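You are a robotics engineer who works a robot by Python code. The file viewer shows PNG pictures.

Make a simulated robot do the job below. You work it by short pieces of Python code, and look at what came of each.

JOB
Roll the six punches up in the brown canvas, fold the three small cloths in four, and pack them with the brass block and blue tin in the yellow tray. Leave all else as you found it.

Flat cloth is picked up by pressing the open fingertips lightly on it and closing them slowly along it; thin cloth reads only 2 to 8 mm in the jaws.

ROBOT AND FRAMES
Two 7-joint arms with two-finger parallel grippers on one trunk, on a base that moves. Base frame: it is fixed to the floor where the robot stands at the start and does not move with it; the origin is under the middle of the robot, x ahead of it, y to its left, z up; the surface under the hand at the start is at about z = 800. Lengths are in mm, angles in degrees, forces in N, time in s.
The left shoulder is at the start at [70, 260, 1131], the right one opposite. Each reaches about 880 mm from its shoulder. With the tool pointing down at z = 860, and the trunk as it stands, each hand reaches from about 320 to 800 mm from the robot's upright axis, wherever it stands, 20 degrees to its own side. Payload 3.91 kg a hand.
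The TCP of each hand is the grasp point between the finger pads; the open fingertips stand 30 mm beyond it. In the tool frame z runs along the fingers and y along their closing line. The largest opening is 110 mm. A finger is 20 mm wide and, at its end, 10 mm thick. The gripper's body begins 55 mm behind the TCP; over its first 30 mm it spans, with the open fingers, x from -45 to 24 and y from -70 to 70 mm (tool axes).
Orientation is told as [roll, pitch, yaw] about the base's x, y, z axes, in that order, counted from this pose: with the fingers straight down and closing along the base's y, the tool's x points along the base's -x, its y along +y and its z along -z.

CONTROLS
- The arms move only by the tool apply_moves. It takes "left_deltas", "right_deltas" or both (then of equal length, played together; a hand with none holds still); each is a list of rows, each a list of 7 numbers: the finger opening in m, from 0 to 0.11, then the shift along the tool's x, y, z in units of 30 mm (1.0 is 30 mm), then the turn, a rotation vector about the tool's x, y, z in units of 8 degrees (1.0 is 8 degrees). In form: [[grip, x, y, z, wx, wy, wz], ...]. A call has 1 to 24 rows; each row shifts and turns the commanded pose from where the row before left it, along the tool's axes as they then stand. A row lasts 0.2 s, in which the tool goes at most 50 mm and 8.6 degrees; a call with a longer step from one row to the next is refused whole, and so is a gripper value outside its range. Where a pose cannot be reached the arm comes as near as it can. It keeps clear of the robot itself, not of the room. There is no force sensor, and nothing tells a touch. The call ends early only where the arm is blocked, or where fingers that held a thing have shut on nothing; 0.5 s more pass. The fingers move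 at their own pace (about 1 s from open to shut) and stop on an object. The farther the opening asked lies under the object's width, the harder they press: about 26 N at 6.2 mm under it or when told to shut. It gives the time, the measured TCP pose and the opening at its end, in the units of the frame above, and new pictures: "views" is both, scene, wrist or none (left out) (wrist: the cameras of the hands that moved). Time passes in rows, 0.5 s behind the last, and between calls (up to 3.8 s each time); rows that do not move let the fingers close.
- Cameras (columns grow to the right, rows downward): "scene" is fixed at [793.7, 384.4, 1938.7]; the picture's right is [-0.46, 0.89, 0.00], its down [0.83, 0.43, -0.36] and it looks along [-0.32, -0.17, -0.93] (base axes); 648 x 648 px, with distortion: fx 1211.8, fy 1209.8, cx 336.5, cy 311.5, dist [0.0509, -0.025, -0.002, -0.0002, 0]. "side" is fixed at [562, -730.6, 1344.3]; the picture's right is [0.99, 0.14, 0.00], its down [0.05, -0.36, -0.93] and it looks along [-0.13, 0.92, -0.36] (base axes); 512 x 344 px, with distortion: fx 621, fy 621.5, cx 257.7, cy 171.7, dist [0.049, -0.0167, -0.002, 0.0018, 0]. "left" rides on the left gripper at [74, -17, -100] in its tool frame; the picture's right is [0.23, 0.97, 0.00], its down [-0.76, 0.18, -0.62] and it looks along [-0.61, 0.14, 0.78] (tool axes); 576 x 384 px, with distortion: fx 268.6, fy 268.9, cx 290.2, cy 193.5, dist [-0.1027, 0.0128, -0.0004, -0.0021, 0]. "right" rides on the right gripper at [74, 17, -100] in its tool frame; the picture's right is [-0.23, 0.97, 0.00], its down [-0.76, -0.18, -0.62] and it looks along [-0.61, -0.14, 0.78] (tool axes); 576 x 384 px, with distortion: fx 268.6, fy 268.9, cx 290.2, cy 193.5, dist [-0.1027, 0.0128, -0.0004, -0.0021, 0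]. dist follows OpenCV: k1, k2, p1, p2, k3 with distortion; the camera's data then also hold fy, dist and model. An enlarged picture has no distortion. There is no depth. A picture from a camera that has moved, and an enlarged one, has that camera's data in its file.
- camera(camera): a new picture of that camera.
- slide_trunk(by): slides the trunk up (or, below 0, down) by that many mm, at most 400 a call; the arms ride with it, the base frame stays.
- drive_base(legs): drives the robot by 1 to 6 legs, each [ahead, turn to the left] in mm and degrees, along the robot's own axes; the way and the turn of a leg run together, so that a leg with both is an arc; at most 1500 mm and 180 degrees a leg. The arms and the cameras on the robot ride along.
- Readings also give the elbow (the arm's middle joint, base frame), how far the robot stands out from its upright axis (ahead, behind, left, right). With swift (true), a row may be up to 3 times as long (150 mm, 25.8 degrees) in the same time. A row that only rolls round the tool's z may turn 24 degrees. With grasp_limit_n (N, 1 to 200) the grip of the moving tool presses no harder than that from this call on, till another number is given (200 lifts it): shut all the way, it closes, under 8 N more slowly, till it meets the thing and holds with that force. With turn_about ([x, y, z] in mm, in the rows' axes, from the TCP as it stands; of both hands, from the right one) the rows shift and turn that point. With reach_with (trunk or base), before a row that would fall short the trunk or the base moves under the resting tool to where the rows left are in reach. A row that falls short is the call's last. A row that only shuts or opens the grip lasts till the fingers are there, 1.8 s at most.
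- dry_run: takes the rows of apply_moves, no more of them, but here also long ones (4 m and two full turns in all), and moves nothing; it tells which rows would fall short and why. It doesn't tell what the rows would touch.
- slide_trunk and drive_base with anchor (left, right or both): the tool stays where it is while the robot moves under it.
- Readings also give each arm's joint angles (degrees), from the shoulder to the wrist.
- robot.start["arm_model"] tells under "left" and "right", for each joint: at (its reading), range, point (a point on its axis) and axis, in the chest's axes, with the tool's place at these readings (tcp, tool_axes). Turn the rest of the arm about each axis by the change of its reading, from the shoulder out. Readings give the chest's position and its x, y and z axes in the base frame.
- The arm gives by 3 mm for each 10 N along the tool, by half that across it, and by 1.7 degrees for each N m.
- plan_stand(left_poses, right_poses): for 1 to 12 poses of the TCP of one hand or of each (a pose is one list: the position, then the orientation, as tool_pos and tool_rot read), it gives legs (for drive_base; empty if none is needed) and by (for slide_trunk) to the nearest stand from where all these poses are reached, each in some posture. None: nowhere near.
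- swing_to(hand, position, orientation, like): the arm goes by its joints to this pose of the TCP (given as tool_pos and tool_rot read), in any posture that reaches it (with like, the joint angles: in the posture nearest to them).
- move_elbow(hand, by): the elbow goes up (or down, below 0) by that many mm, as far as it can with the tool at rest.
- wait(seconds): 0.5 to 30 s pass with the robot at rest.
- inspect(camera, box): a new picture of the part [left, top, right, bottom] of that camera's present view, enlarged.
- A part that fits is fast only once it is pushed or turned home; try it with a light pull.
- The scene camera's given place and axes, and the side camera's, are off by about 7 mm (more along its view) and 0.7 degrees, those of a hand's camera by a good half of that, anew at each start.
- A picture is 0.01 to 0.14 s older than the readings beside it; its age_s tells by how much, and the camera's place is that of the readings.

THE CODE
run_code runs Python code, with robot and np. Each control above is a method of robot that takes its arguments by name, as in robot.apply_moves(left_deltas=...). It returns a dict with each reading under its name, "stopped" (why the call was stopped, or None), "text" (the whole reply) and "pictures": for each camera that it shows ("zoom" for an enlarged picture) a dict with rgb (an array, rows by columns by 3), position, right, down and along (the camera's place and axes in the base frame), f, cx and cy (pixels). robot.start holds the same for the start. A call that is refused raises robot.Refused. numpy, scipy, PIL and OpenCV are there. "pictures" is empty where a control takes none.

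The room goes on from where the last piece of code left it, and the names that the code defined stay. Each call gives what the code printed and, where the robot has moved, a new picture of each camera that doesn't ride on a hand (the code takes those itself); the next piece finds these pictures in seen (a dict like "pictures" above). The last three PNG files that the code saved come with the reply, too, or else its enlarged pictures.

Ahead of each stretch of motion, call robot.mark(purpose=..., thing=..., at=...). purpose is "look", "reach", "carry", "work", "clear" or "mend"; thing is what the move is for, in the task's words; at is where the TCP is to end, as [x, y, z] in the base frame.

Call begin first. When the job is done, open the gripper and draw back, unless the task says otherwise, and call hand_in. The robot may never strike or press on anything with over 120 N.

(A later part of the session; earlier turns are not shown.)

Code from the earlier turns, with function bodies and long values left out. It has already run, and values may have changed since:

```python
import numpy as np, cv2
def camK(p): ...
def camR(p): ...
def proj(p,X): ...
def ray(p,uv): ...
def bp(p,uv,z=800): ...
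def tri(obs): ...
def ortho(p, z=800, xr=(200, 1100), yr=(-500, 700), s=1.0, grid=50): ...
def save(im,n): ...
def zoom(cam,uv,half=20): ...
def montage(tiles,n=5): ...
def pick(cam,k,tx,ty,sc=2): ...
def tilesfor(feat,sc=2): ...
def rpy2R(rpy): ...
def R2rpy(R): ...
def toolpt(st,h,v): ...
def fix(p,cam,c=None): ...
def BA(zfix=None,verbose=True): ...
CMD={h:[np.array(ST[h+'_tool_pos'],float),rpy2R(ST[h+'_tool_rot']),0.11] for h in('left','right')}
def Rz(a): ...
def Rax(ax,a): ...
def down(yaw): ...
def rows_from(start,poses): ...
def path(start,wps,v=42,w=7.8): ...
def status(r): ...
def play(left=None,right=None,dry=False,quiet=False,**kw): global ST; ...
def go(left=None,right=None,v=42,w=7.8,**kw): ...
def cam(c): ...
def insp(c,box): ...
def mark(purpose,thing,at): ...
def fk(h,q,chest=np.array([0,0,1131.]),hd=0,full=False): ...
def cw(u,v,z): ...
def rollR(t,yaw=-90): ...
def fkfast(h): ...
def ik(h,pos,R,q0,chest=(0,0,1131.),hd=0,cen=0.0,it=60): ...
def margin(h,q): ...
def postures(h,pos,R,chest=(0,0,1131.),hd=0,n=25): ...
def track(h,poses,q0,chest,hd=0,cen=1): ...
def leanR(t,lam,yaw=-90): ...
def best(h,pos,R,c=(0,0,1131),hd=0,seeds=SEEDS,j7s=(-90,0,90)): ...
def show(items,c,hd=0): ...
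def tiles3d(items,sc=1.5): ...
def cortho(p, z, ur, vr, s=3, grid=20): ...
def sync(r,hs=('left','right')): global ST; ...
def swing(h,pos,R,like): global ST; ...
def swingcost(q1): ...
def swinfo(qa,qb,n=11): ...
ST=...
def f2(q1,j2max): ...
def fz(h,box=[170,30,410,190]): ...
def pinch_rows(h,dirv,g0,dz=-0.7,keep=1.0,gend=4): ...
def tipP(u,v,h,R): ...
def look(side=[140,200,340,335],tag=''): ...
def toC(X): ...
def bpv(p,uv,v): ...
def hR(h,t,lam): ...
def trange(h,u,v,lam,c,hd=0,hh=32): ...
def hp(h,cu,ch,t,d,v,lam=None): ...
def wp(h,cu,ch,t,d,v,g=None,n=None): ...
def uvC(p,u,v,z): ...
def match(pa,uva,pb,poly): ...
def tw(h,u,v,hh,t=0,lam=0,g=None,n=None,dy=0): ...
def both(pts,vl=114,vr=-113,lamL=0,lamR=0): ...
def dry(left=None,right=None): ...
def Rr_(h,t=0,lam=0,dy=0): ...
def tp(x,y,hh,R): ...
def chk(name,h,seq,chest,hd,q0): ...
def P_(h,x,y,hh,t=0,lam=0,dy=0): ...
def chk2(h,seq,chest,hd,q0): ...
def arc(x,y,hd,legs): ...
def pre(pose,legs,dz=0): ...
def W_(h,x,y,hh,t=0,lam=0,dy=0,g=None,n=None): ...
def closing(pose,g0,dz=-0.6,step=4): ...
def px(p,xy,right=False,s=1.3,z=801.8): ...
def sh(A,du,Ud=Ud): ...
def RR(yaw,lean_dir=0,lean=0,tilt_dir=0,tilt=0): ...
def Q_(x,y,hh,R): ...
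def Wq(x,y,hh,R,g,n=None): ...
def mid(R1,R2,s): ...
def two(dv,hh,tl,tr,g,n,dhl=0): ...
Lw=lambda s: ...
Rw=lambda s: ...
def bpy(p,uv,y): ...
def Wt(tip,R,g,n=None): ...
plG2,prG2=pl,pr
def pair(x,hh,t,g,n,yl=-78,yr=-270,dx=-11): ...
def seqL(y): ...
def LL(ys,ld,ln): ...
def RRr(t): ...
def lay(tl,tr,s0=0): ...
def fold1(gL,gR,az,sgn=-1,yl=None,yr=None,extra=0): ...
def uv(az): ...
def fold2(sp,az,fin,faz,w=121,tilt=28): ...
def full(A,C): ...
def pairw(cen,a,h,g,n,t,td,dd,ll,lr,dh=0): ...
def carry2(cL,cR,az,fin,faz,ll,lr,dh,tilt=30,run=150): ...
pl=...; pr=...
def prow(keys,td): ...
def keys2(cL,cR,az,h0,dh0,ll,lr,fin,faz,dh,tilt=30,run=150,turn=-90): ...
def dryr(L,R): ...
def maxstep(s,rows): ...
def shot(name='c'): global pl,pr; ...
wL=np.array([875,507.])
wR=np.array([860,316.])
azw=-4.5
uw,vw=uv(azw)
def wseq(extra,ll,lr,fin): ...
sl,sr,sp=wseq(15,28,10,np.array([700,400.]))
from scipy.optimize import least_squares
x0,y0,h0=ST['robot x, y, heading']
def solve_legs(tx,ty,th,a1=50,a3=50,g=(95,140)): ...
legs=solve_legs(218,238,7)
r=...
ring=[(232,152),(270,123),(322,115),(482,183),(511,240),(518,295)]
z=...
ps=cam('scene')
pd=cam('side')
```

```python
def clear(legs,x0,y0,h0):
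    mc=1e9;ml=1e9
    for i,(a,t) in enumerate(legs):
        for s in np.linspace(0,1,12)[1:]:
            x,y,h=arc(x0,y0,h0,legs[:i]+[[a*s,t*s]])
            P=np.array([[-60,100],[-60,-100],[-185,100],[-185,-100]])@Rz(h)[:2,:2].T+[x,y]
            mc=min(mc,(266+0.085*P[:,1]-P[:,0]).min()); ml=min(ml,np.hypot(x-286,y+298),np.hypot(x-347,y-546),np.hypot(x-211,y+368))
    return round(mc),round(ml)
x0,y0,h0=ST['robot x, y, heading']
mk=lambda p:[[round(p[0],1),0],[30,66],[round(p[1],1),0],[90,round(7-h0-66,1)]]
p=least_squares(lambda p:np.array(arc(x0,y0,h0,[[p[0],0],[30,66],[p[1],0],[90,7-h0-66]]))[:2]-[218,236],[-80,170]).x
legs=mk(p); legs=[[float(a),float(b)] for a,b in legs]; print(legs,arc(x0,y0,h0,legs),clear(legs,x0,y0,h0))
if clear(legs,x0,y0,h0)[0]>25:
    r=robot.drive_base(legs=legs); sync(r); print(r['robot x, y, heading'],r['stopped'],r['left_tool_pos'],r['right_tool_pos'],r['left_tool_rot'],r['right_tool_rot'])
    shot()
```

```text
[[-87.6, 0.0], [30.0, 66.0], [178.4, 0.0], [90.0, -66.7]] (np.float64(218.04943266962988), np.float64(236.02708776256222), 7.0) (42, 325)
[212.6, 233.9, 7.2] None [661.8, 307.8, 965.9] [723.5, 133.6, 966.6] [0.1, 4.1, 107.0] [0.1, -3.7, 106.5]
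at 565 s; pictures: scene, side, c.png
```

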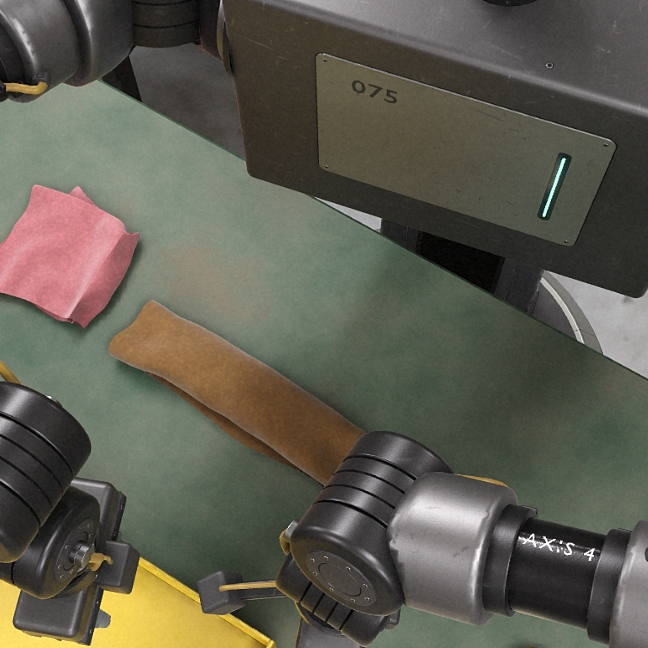

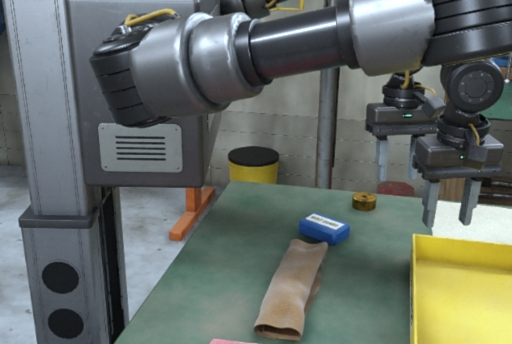

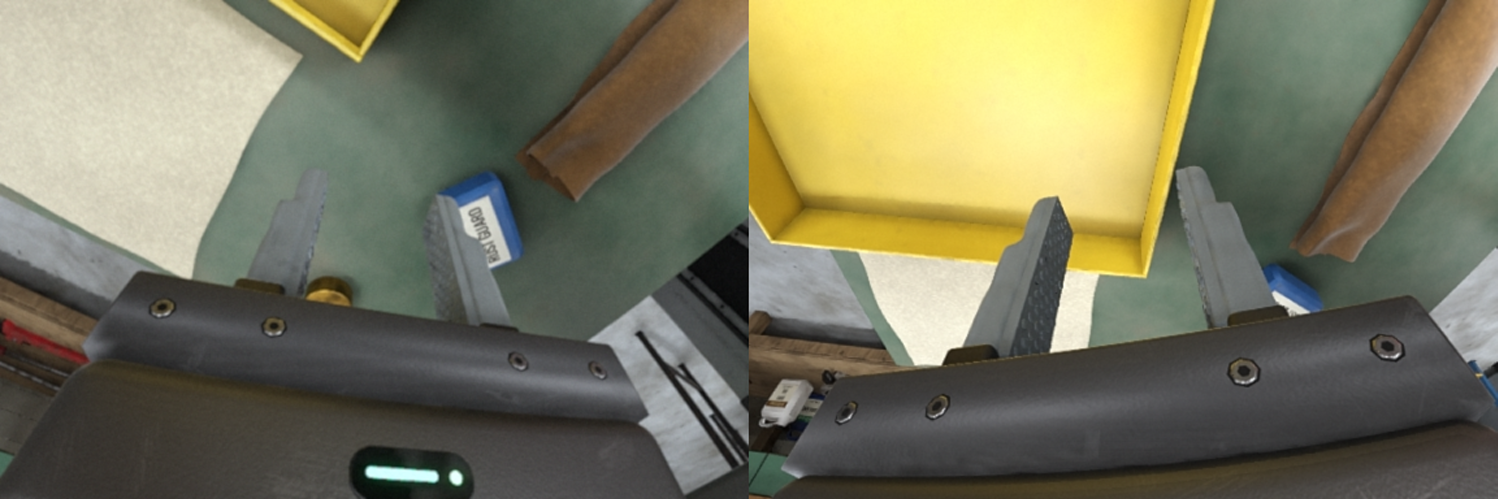

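```python
A,B=fold1(wL,wR,azw,extra=15)
Lh=[A['hover']]; Rh=[B['hover']]
t=dry(left=Lh+A['pin']+A['lay']+A['rel'],right=Rh+B['pin']+B['lay']+B['rel']); print(t[:600])
t1=dry(left=Lh,right=Rh); print(t1[:300])
```

```text
every row is in reach
every row is in reach
at 565 s; pictures: scene, side
```

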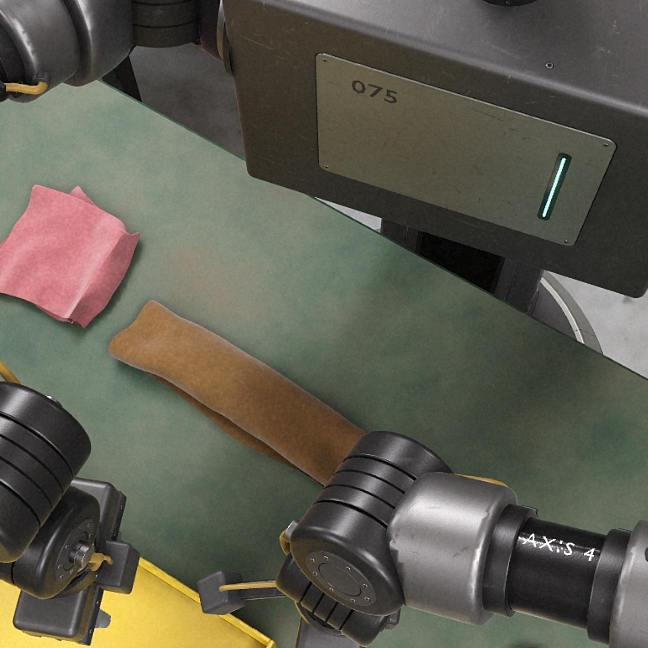

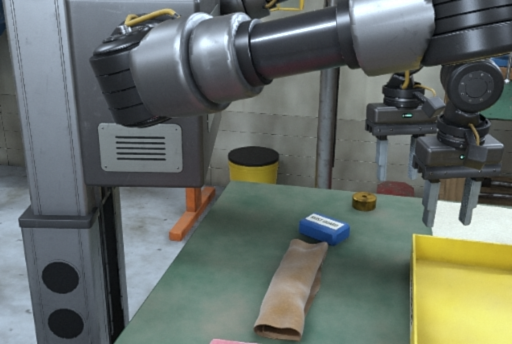

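```python
plW0,prW0=pl,pr
mark('reach','white cloth',A['pin'][-1][0].round().tolist())
go(left=[A['hover'][:3]+(8,)],right=[B['hover'][:3]+(8,)]); shot()
save(np.hstack([ortho(p,z=802,xr=(690,1030),yr=(240,590),s=2.0,grid=20) for p in (pl,pr)]),'a')
```

```text
left [876.2, 507.8, 931.8] [-0.1, 4.0, 85.5] gap 45.9 err [ 1.  -1.3  0.6] q [103.4, 3.3, -136.3, 46.4, -60.0, 43.4, -142.2]
right [860.1, 312.9, 930.8] [0.0, -4.1, 85.8] gap 45.6 err [ 0.3 -1.  -0.4] q [99.8, -14.0, -122.4, 38.0, -70.5, 34.6, 67.6]
t 568.4 stopped None chest [216.2, 235.4, 1173.9]
at 568 s; pictures: scene, side, c.png, a.png
```

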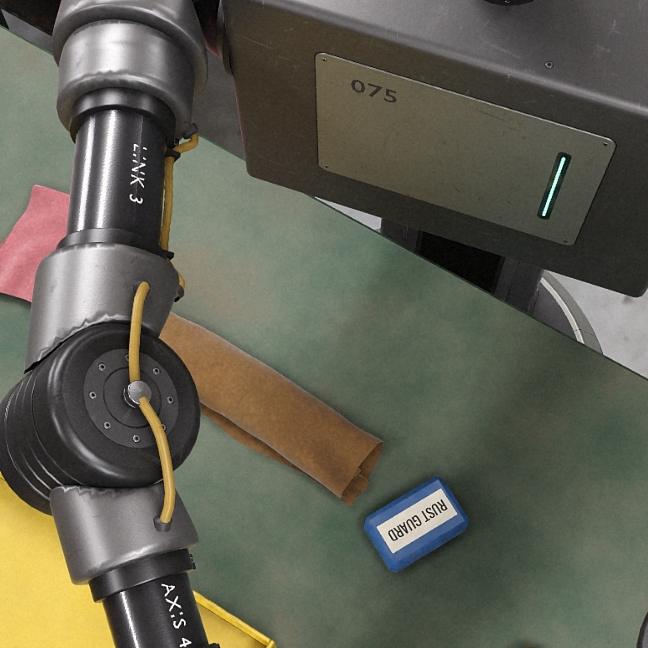

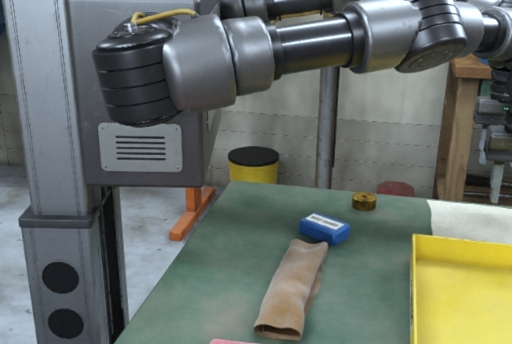

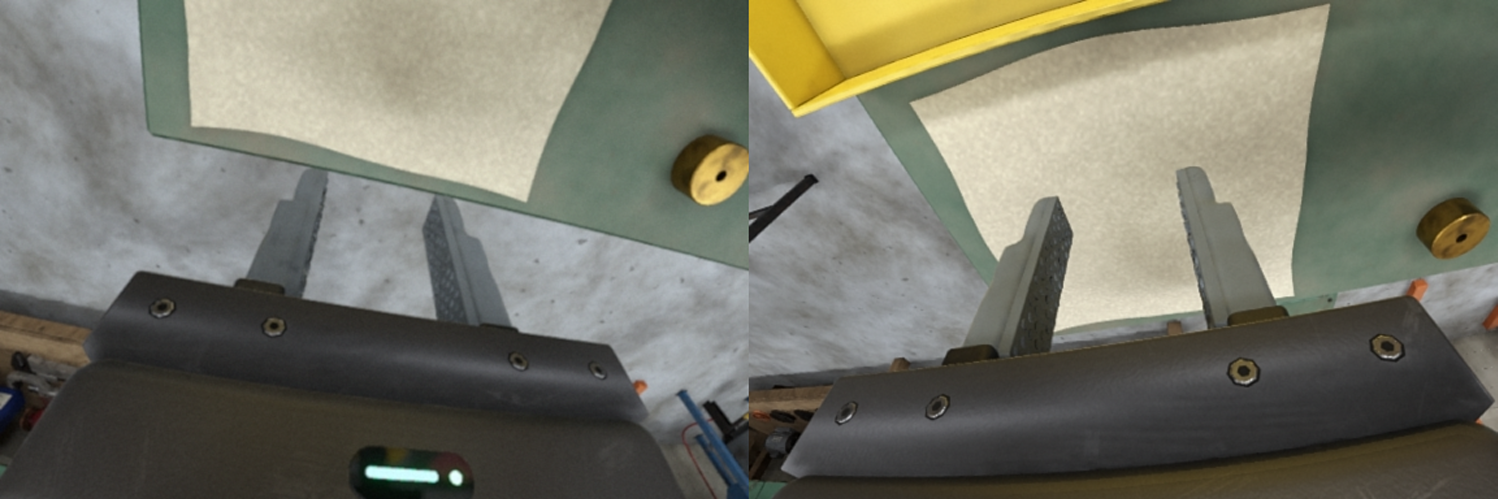

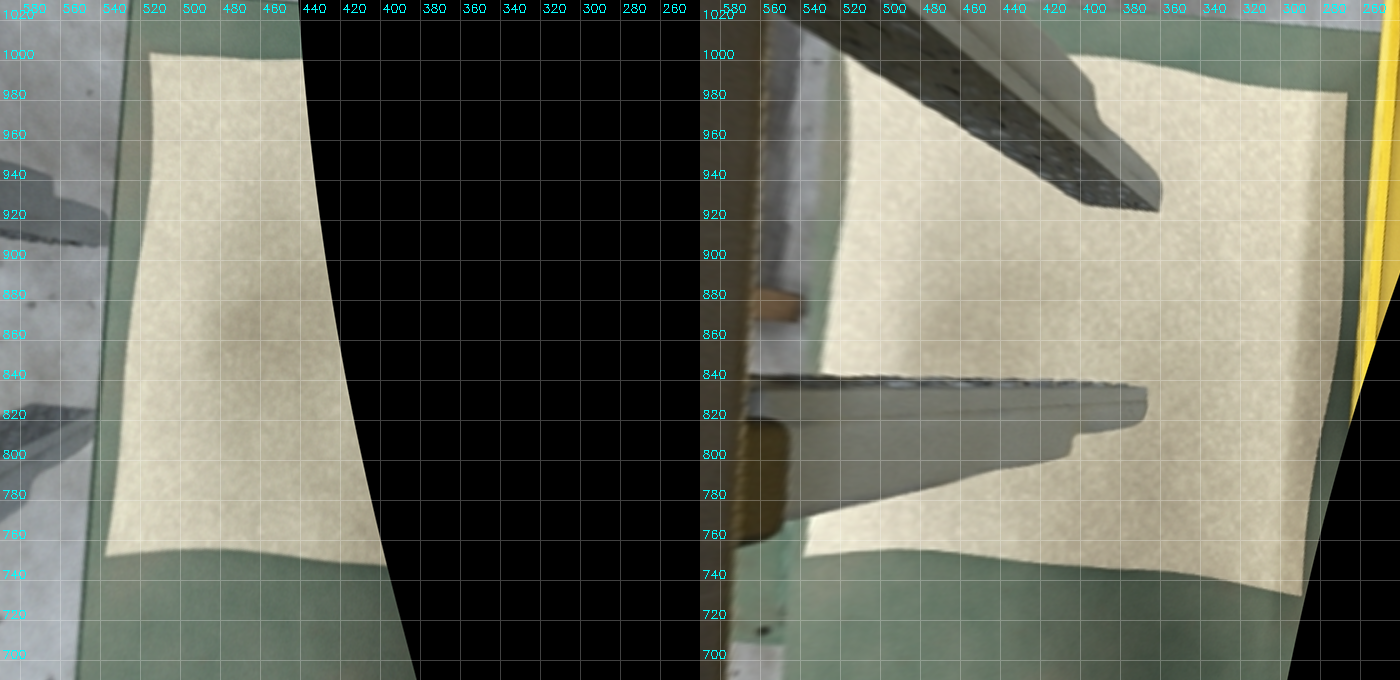

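```python
wL=np.array([877,494.]); wR=np.array([861.5,304.])
A,B=fold1(wL,wR,azw,extra=15)
A['lay'][1]=Wq(*(wL+uw*4),122,RR(azw+90,azw+90,4),0,4); B['lay'][1]=Wq(*(wR+uw*4),122,RR(azw+90,azw-90,4),0,4)
rl=path(CMD['left'],A['pin'])+closing(A['pin'][-1],46); rr=path(CMD['right'],B['pin'])+closing(B['pin'][-1],46)
t=dry(left=A['pin']+A['lay']+A['rel'],right=B['pin']+B['lay']+B['rel']); print(t[:400])
if 'every row' in t:
    mark('reach','white cloth',A['pin'][-1][0].round().tolist())
    r=play(left=rl,right=rr)
    if 2.1<r['left_finger_gap']<6 and 2.1<r['right_finger_gap']<6:
        mark('work','white cloth',A['lay'][-1][0].round().tolist())
        go(left=A['lay'][:2],right=B['lay'][:2])
    shot()
```

```text
every row is in reach
left [878.0, 493.6, 831.9] [0.1, 1.6, 85.7] gap 2.4 err [ 0.9 -1.2  2.2] q [92.2, -1.6, -140.5, 37.8, -53.8, 40.6, -139.4]
right [861.2, 302.5, 831.6] [-0.3, -1.7, 85.6] gap 2.7 err [-0.2 -0.7  1.9] q [89.4, -17.2, -132.4, 30.8, -62.4, 35.2, 69.2]
t 579.4 stopped None chest [215.0, 235.3, 1173.7]
left [881.7, 494.3, 953.5] [0.1, 3.7, 85.6] gap 2.4 err [ 0.5 -1.5  0.3] q [104.9, 0.1, -138.7, 43.0, -61.2, 48.0, -142.4]
right [865.3, 300.8, 952.6] [0.2, -4.0, 85.6] gap 2.7 err [-0.  -0.8 -0.6] q [102.3, -12.8, -123.1, 39.1, -71.4, 37.0, 67.0]
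t 581.9 stopped None chest [216.2, 235.6, 1172.9]
at 583 s; pictures: scene, side, c.png
```

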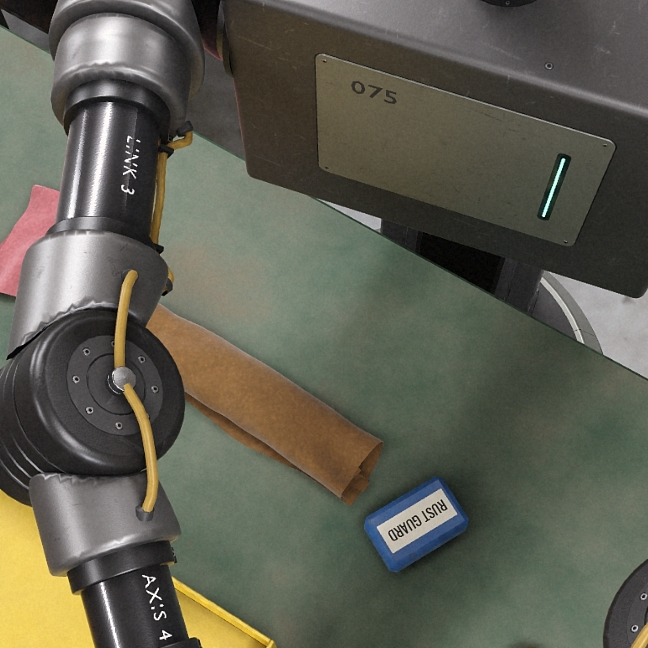

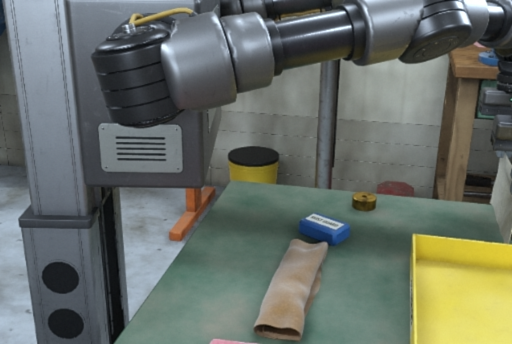

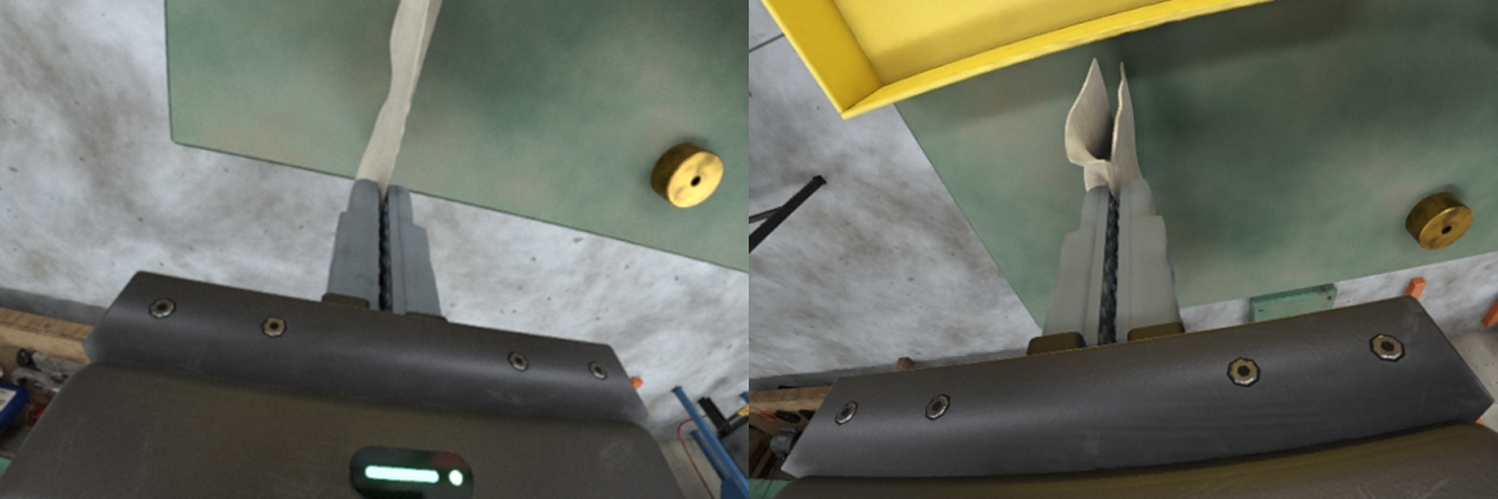

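```python
relL=A['rel'][:2]+[Wq(*(wL-uw*163),60,RR(92,85,4),46,2),Wq(706,500,95,RR(125,150,10),47,3)]
relR=B['rel'][:2]+[Wq(*(wR-uw*163),60,RR(92,-95,4),46,2),Wq(745,322,100,RR(125,-40,5),47,3)]
t=dry(left=A['lay'][2:]+relL,right=B['lay'][2:]+relR); print(t[:400])
if 'every row' in t:
    mark('work','white cloth',A['lay'][-1][0].round().tolist())
    go(left=A['lay'][2:],right=B['lay'][2:],quiet=True)
    mark('clear','white cloth',relL[-1][0].round().tolist())
    go(left=relL,right=relR); shot()
    save(np.hstack([ortho(p,z=804,xr=(660,900),yr=(250,570),s=2.2,grid=20) for p in (pl,pr)]),'a')
```

```text
every row is in reach
left [702.8, 501.6, 926.6] [-4.1, 9.1, 124.7] gap 45.6 err [ 1.3 -1.   0.8] q [107.6, 32.1, -114.7, 112.5, -62.9, 1.5, -72.9]
right [746.6, 319.1, 930.5] [1.3, -4.9, 124.8] gap 46.2 err [-0.4 -1.2 -0.7] q [105.5, -4.4, -114.1, 77.6, -64.9, 24.3, 56.3]
t 589.2 stopped None chest [216.0, 235.4, 1173.4]
at 589 s; pictures: scene, side, c.png, a.png
```

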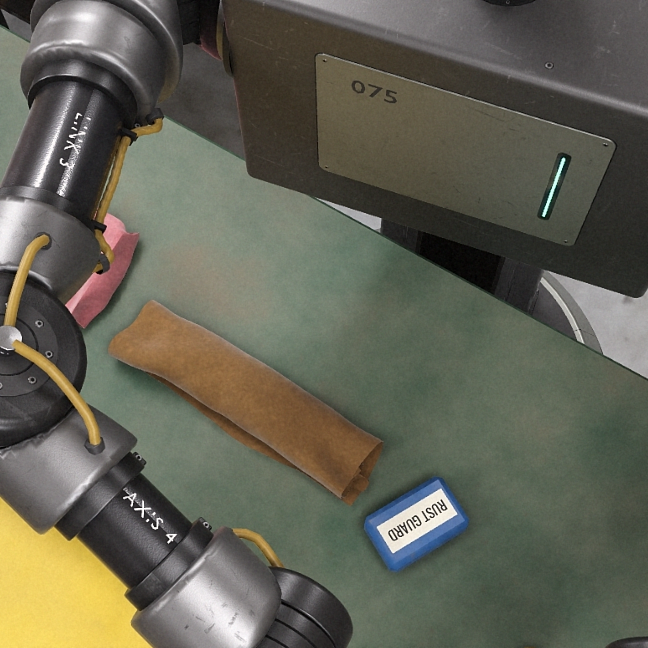

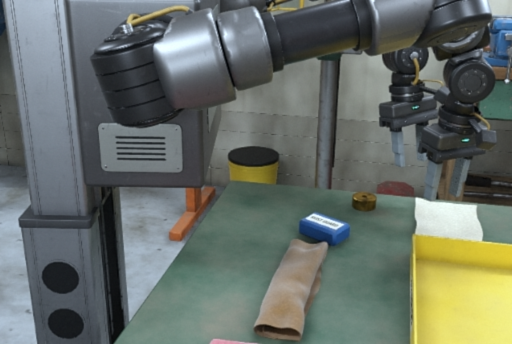

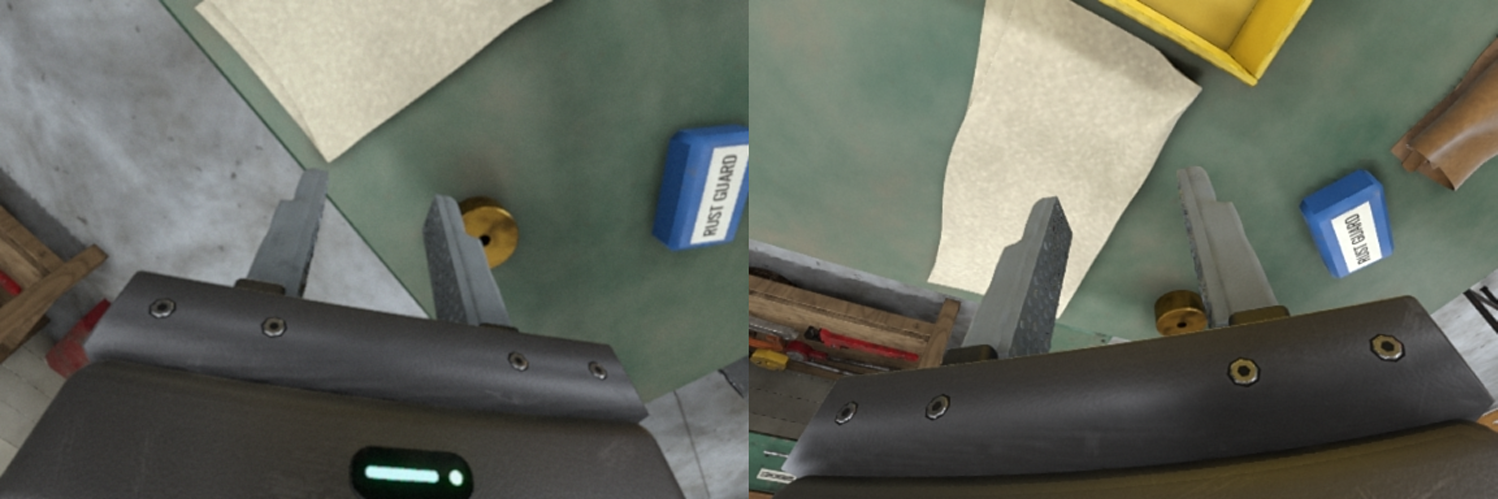

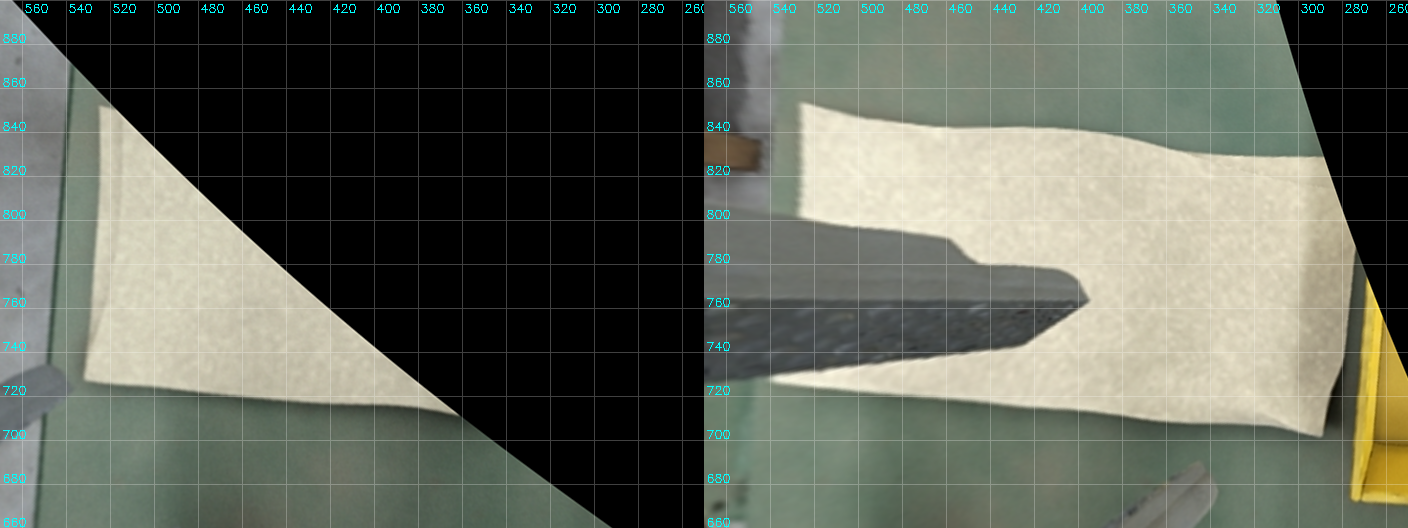

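```python
print(tri([(pr,(1255/1.3-576,85/1.3)),(prW0,(1146/1.3-576,276/1.3)),(plW0,(360/1.3,61/1.3))]))
for z in(853,856): print(z,px(prW0,(773,242),True,z=z),px(prW0,(1146,276),True,z=z),px(prW0,(1213,3),True,z=z))
for z in(803,805): print('floor',z,px(prW0,(803,208),True,z=z),px(prW0,(1141,238),True,z=z))
pd=cam('side'); ps=cam('scene')
print('scene rim',[bp(ps,q,855)[:2].round(1) for q in[(0,468),(274,643)]])
for n in('plG','prG','plG2','prG2','plW'):
    if n in globals(): print(n,globals()[n]['position'].round())
save(np.hstack([ortho(p,z=855,xr=(640,1040),yr=(-130,300),s=1.6,grid=20) for p in (prW0,plG2)]),'a')
```

```text
(array([695.02694687, 268.34452716, 851.07097296]), [np.float64(0.4), np.float64(0.2), np.float64(0.4)])
853 [1010.   243.1] [695.5 266.3] [679.7  71.8]
856 [1005.8  240.3] [695.9 263.2] [680.4  71.6]
floor 803 [1017.6  244.3] [697.6 267.1]
floor 805 [1015.3  242.8] [697.8 265.4]
scene rim [array([671.6, -23.4]), array([696.7, 270.4])]
prG [ 940. -176. 1042.]
plG2 [ 5.180e+02 -1.000e+00  1.206e+03]
prG2 [ 494. -348. 1195.]
plW [ 709.  495. 1053.]
at 589 s; pictures: a.png
```

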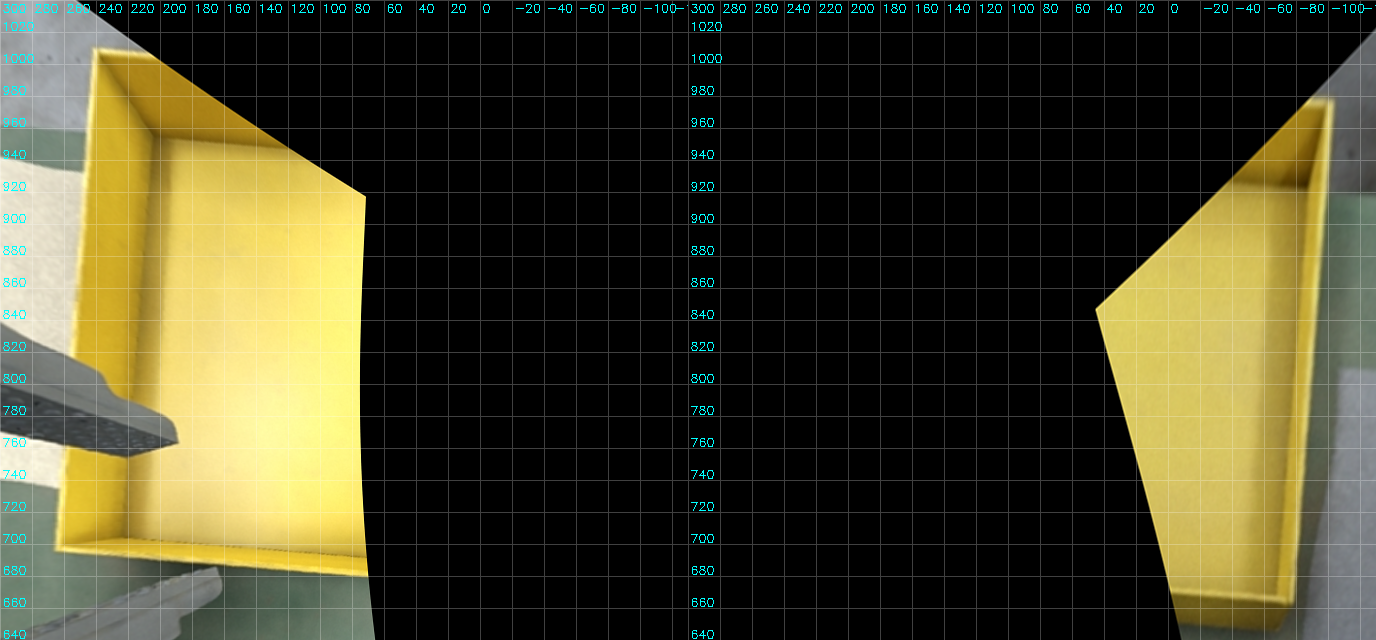

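```python
TO=np.array([671.3,-75.3]); tu,tv=uv(-4.5); TF=3.3
T_=lambda U,V: TO+tu*U+tv*V
azw=-5.2; uw,vw=uv(azw)
spw=np.array([716,407.]); cL=spw+uw*14; cR=spw+uw*105
def laykeys(fin,faz,D,ll,lr,dh,hf=0):
    uf,vf=uv(faz); a1=faz-90; k=[]
    for n,du,h,t,g in[(0,70,172,8,0),(3,112,135,14,0),(2,122,104,18,0),(2,90,86,21,0),(3,58,52,23,0),(3,28,19,24,0),(3,0,14,24,0),(2,-8,19,22,26),(2,-24,22,12,40),(3,-24,75,2,46)]:
        k.append((n,*(fin+uf*du),a1,h+hf,t,D,ll,lr,dh,g))
    return k
fin=T_(160,213); print(fin)
bx,by=ST['robot x, y, heading'][:2]; c=[bx+3,by+1.5,1173]
for hd in(18,21,24):
  for ll,lr in((28,10),(24,14)):
    s=[pairw((cL+cR)/2,azw+da,h,47,1,0,0,45.5,ll,lr) for da,h in((0,40),(0,4),(-5,80),(-25,150),(-60,172))]
    a=[x[0] for x in s]; b=[x[1] for x in s]
    qa,_,_=ik('left',a[0][0],a[0][1],[100,5,-125,70,-55,20,20],c,hd,cen=1); qb,_,_=ik('right',b[0][0],b[0][1],[100,5,-125,70,-55,20,-20],c,hd,cen=1)
    print(hd,ll,chk2('left',a,c,hd,qa)[0],chk2('right',b,c,hd,qb)[0])
PL,PR=prow(laykeys(fin,-4.5,46,18,18,-2,TF),175.5)
for hd in(-4,-8,-12,-16):
    a=PL[::2]; b=PR[::2]
    qa,_,_=ik('left',a[0][0],a[0][1],[100,5,-125,70,-55,20,-60],c,hd,cen=1); qb,_,_=ik('right',b[0][0],b[0][1],[100,5,-125,70,-55,20,60],c,hd,cen=1)
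    print(hd,chk2('left',a,c,hd,qa)[0],chk2('right',b,c,hd,qb)[0])
```

```text
[847.51856079 124.48993677]
18 28 [26, 26, 29, 34] [3, 6, 15, 23]
18 24 [26, 25, 28, 33] [-6, 1, 10, 24]
21 28 [26, 26, 29, 35] [12, 14, 20, 23]
21 24 [25, 25, 28, 33] [3, 6, 16, 24]
24 28 [23, 24, 28, 34] [19, 20, 21, 23]
24 24 [22, 23, 26, 31] [12, 14, 20, 24]
-4 [10, 11, 15, 23, 26, 28, 30, 31, 31, 28, 25] [28, 31, 33, 33, 34, 35, 34, 33, 31, 29, 28]
-8 [19, 20, 24, 30, 33, 34, 34, 34, 32, 30, 29] [21, 21, 27, 34, 34, 35, 34, 33, 31, 29, 28]
-12 [28, 29, 32, 34, 35, 35, 34, 33, 31, 30, 29] [5, 7, 17, 27, 31, 34, 34, 33, 31, 29, 28]
-16 [30, 32, 33, 33, 34, 34, 33, 32, 31, 30, 29] [-14, -12, 8, 18, 24, 27, 30, 32, 31, 27, 22]
at 589 s; pictures: none, as the robot has not moved
```

```python
mark('reach','white cloth',[718,406,835])
r=robot.drive_base(legs=[[0,15]],anchor='both'); sync(r); print(r['robot x, y, heading'],r['stopped'],r['left_tool_pos'],r['right_tool_pos'])
ll,lr=26,13
RLs=RR(azw+180,azw+180,ll); RRs=RR(azw+180,azw,lr)
L_=[Wq(716,475,80,RR(160,170,22),48,5),Wq(726,422,48,RLs,48,3),Wq(*cL,28,RLs,48,2)]
R_=[Wq(815,330,92,RR(160,-15,11),44,5),Wq(823,382,55,RRs,44,3),Wq(*cR,32,RRs,44,2)]
t=dry(left=L_+[Wq(*cL,4,RLs,47,4),Wq(*cL,22,RLs,47,3)],right=R_+[Wq(*cR,4,RRs,47,4),Wq(*cR,7,RRs,47,3)]); print(t[:400])
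if 'every row' in t:
    go(left=L_,right=R_); shot()
    save(np.hstack([ortho(p,z=804,xr=(660,900),yr=(250,570),s=2.2,grid=20) for p in (pl,pr)]),'a')
```

```text
[217.3, 234.4, 22.6] None [702.2, 502.0, 926.4] [747.5, 319.7, 930.4]
every row is in reach
left [717.2, 408.1, 855.9] [-0.1, 26.0, 174.6] gap 48.6 err [ 0.4  1.2 -0.4] q [93.1, 1.7, -109.7, 98.5, -60.2, -24.0, -23.5]
right [827.2, 396.9, 862.7] [-0.1, -13.2, 174.6] gap 43.2 err [-0.1  0.   0.2] q [97.5, -5.8, -137.1, 47.7, -55.6, 49.3, -0.5]
t 595.2 stopped None chest [216.1, 235.5, 1172.1]
at 595 s; pictures: scene, side, c.png, a.png
```

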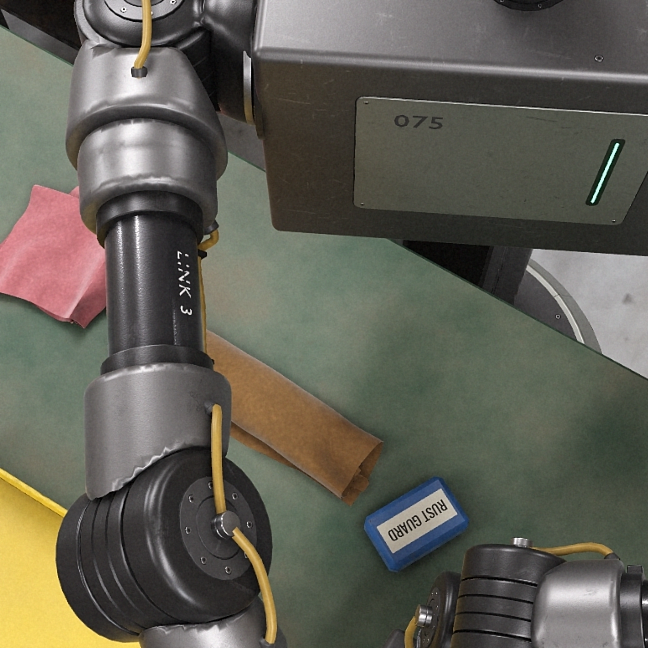

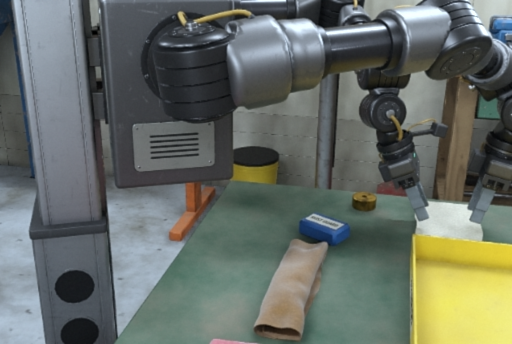

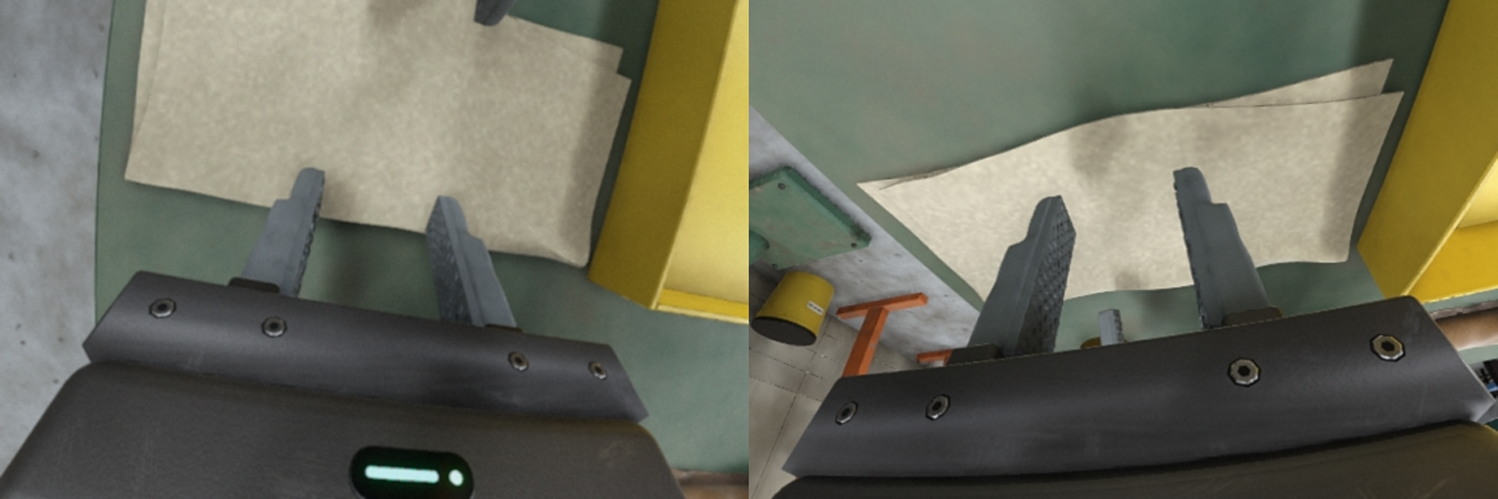

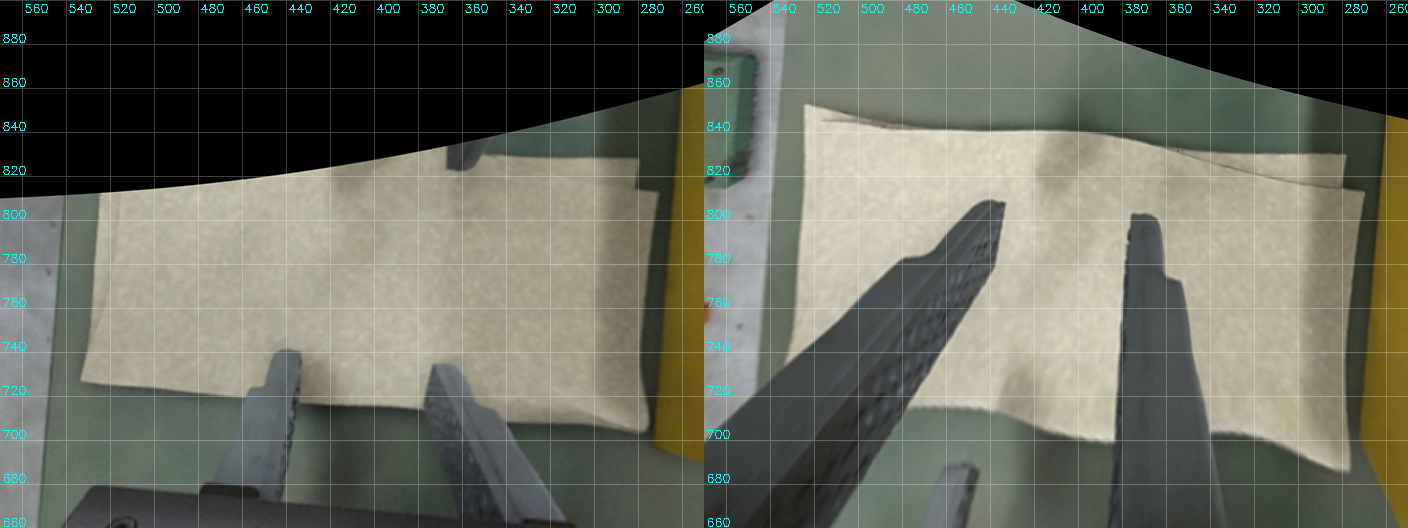

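```python
cL=np.array([729,404.]); cR=np.array([820.5,397.])
pinL=Wq(*cL,5.0,RLs,48,4)
rl=path(CMD['left'],[pinL])+closing(pinL,48); rl+=path(rl[-1],[Wq(*cL,20,RLs,0,3)])
rr=path(CMD['right'],[Wq(*cR,10,RRs,46,4)])
t=dryr(rl,rr); print(t[:300])
if 'every row' in t:
    mark('work','white cloth',pinL[0].round().tolist())
    play(left=rl,right=rr); shot()
    z=insp('right',[170,50,410,210]); save(cv2.resize(z['rgb'],None,fx=1.6,fy=1.6,interpolation=cv2.INTER_CUBIC),'b')
```

```text
every row is in reach
left [715.8, 405.7, 848.0] [0.0, 26.0, 174.7] gap 0.0 err [-0.1  0.5 -0.3] q [92.0, 1.5, -109.9, 98.1, -59.9, -24.8, -23.8]
right [826.9, 397.4, 841.1] [-0.1, -13.2, 174.6] gap 46.2 err [-0.3  1.   0.6] q [94.9, -6.5, -138.1, 45.6, -54.3, 48.9, -0.6]
t 606.2 stopped None chest [216.1, 235.4, 1172.1]
at 606 s; pictures: scene, side, c.png, b.png
```

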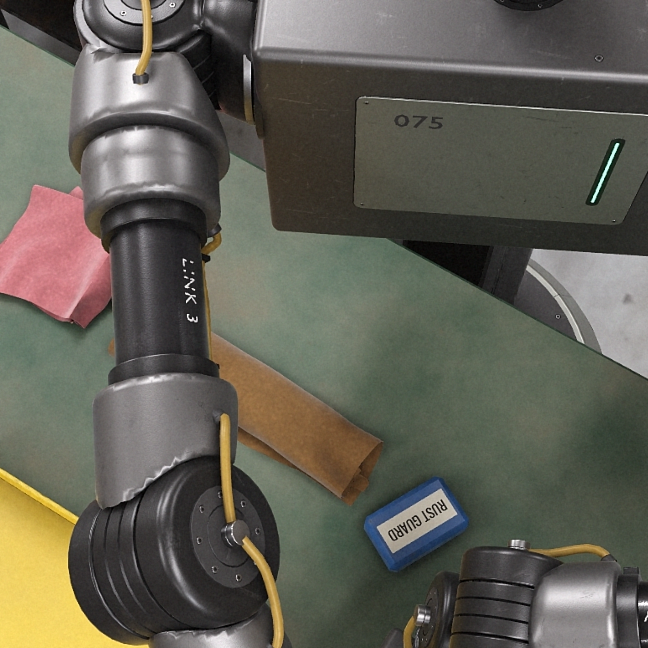

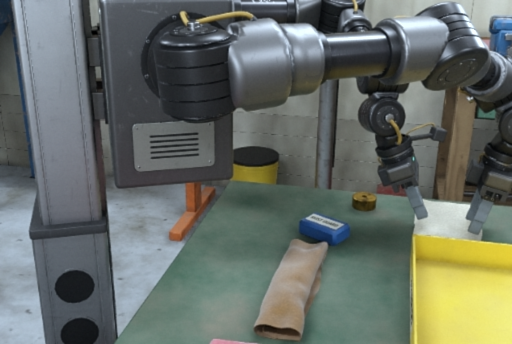

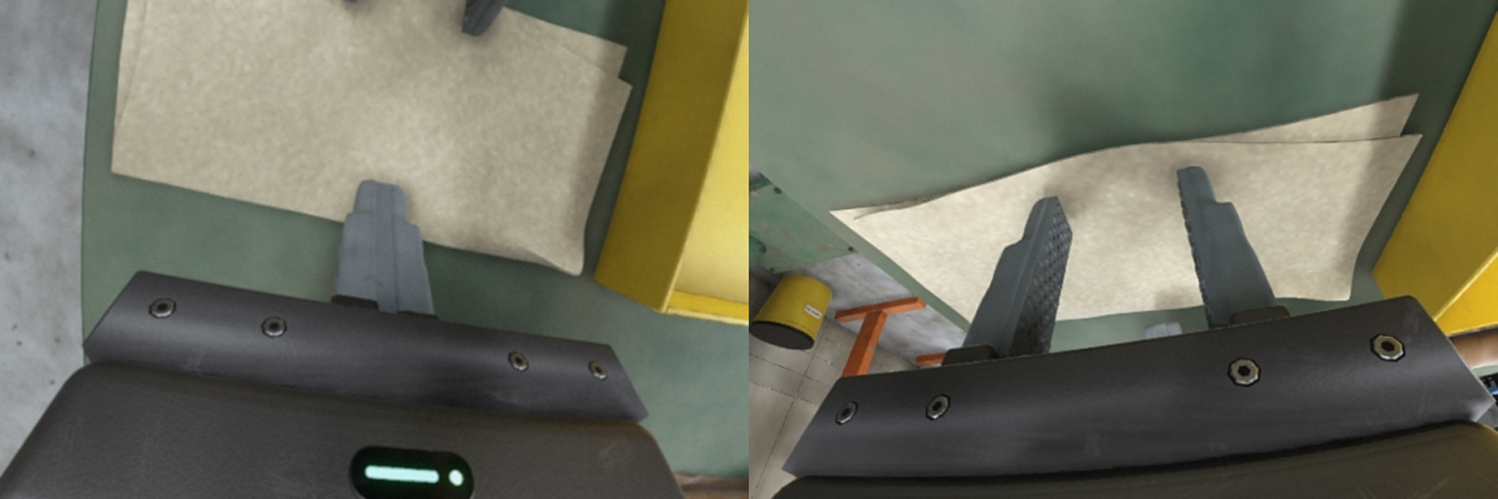

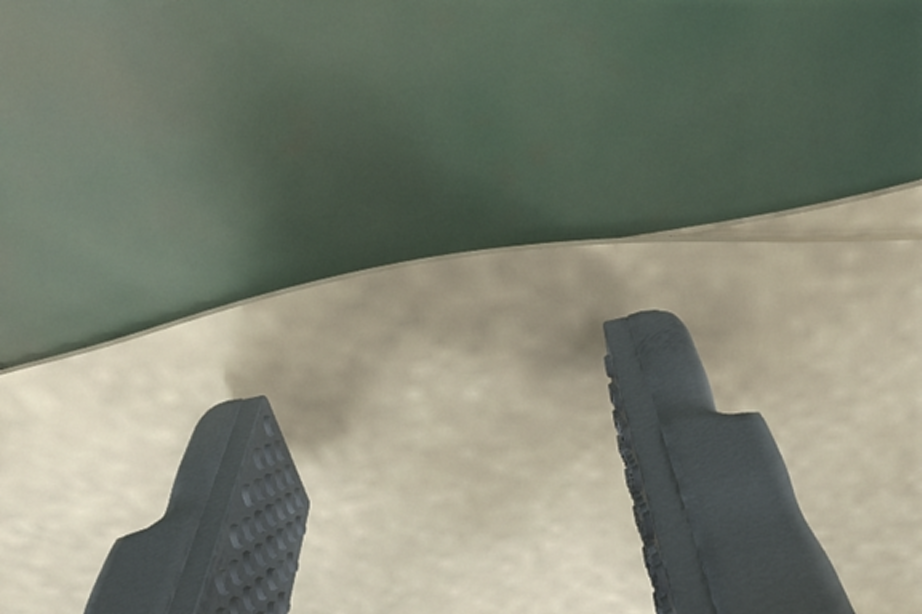

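```python
cL=np.array([727.5,404.2])
pinL=Wq(*cL,2.8,RLs,48,3)
rl=path(CMD['left'],[Wq(*cL,17,RLs,48,2),pinL])+closing(pinL,48)
t=dryr(rl,None); print(t[:300])
if 'every row' in t:
    mark('mend','white cloth',pinL[0].round().tolist())
    r=play(left=rl)
    if r['left_finger_gap']>1.5: go(left=[Wq(*cL,20,RLs,0,3)])
    shot()
    z=insp('right',[170,50,410,210]); save(cv2.resize(z['rgb'],None,fx=1.6,fy=1.6,interpolation=cv2.INTER_CUBIC),'b')
```

```text
every row is in reach
left [714.2, 405.3, 833.0] [-0.2, 25.9, 174.5] gap 4.1 err [-0.2 -0.1  2.5] q [90.3, 1.2, -110.7, 97.1, -58.9, -26.1, -24.9]
right [826.5, 397.3, 841.4] [-0.1, -13.2, 174.6] gap 46.2 err [-0.7  0.9  0.9] q [94.9, -6.5, -138.1, 45.6, -54.3, 48.9, -0.6]
t 616.5 stopped None chest [215.6, 235.3, 1172.1]
left [714.3, 406.0, 848.7] [-0.2, 25.7, 174.5] gap 3.7 err [-0.1  0.6  0.4] q [91.9, 1.5, -109.5, 98.2, -60.6, -24.7, -23.6]
right [827.0, 397.4, 841.2] [-0.1, -13.2, 174.6] gap 43.2 err [-0.2  1.   0.7] q [94.9, -6.6, -138.1, 45.5, -54.3, 49.0, -0.7]
t 617.7 stopped None chest [216.1, 235.4, 1172.1]
at 618 s; pictures: scene, side, c.png, b.png
```

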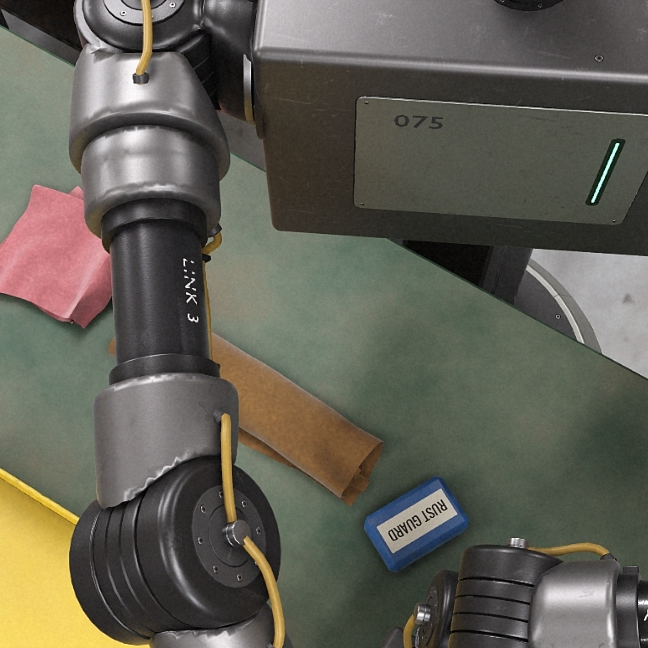

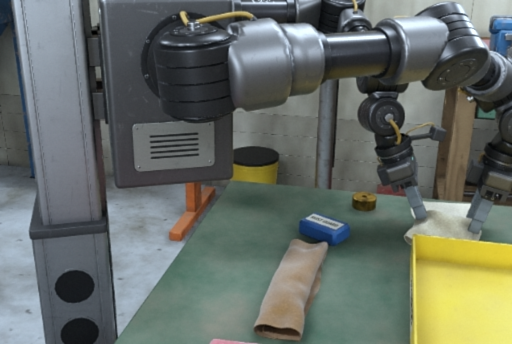

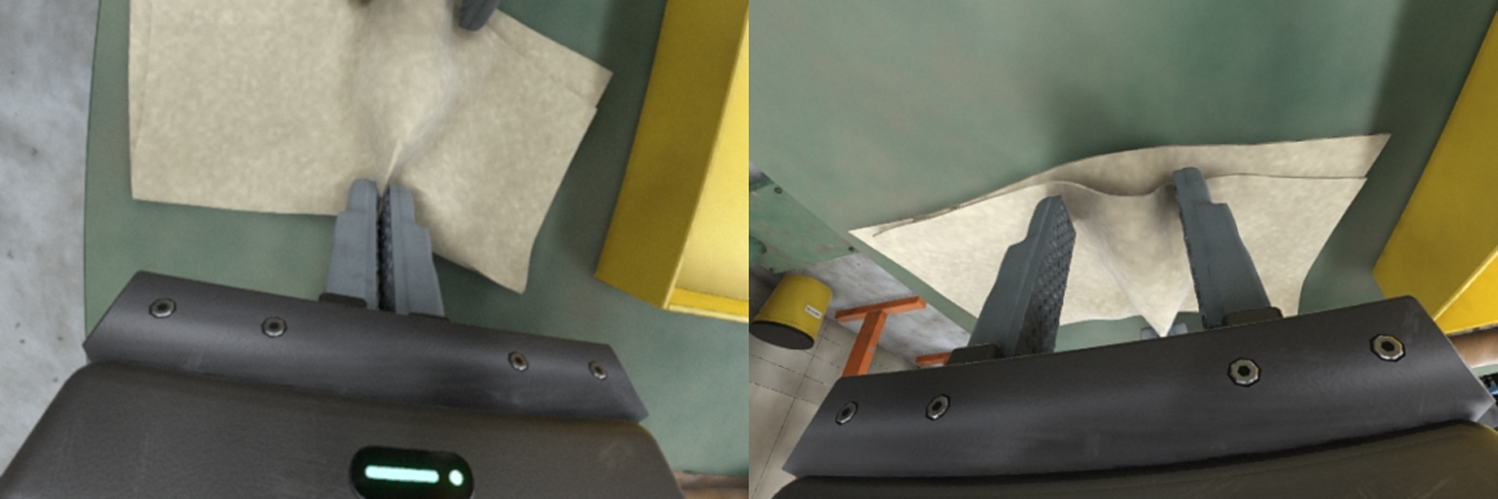

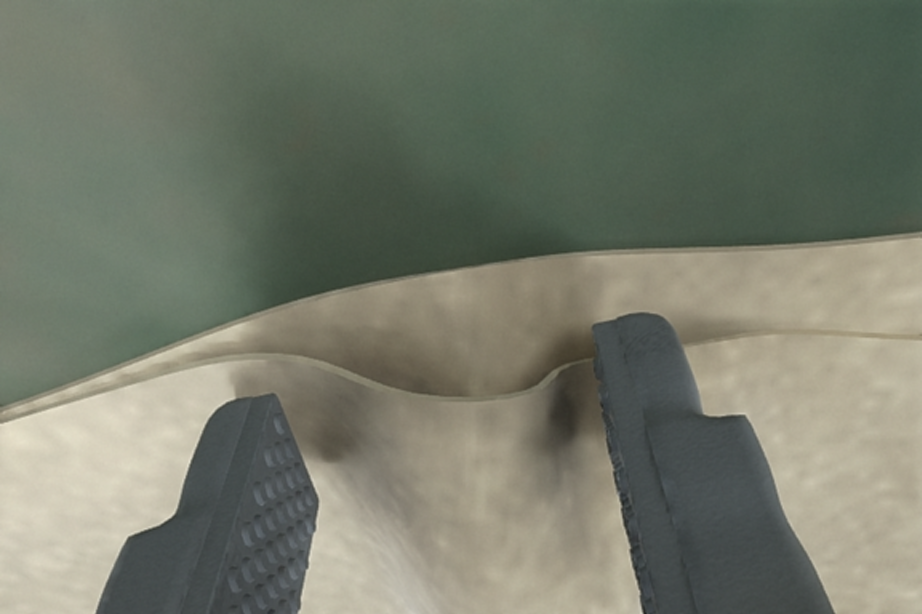

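```python
save(np.hstack([ortho(p,z=803.5,xr=(680,870),yr=(270,550),s=2.6,grid=10) for p in (pl,pr)]),'a')
```

```text
at 618 s; pictures: a.png
```

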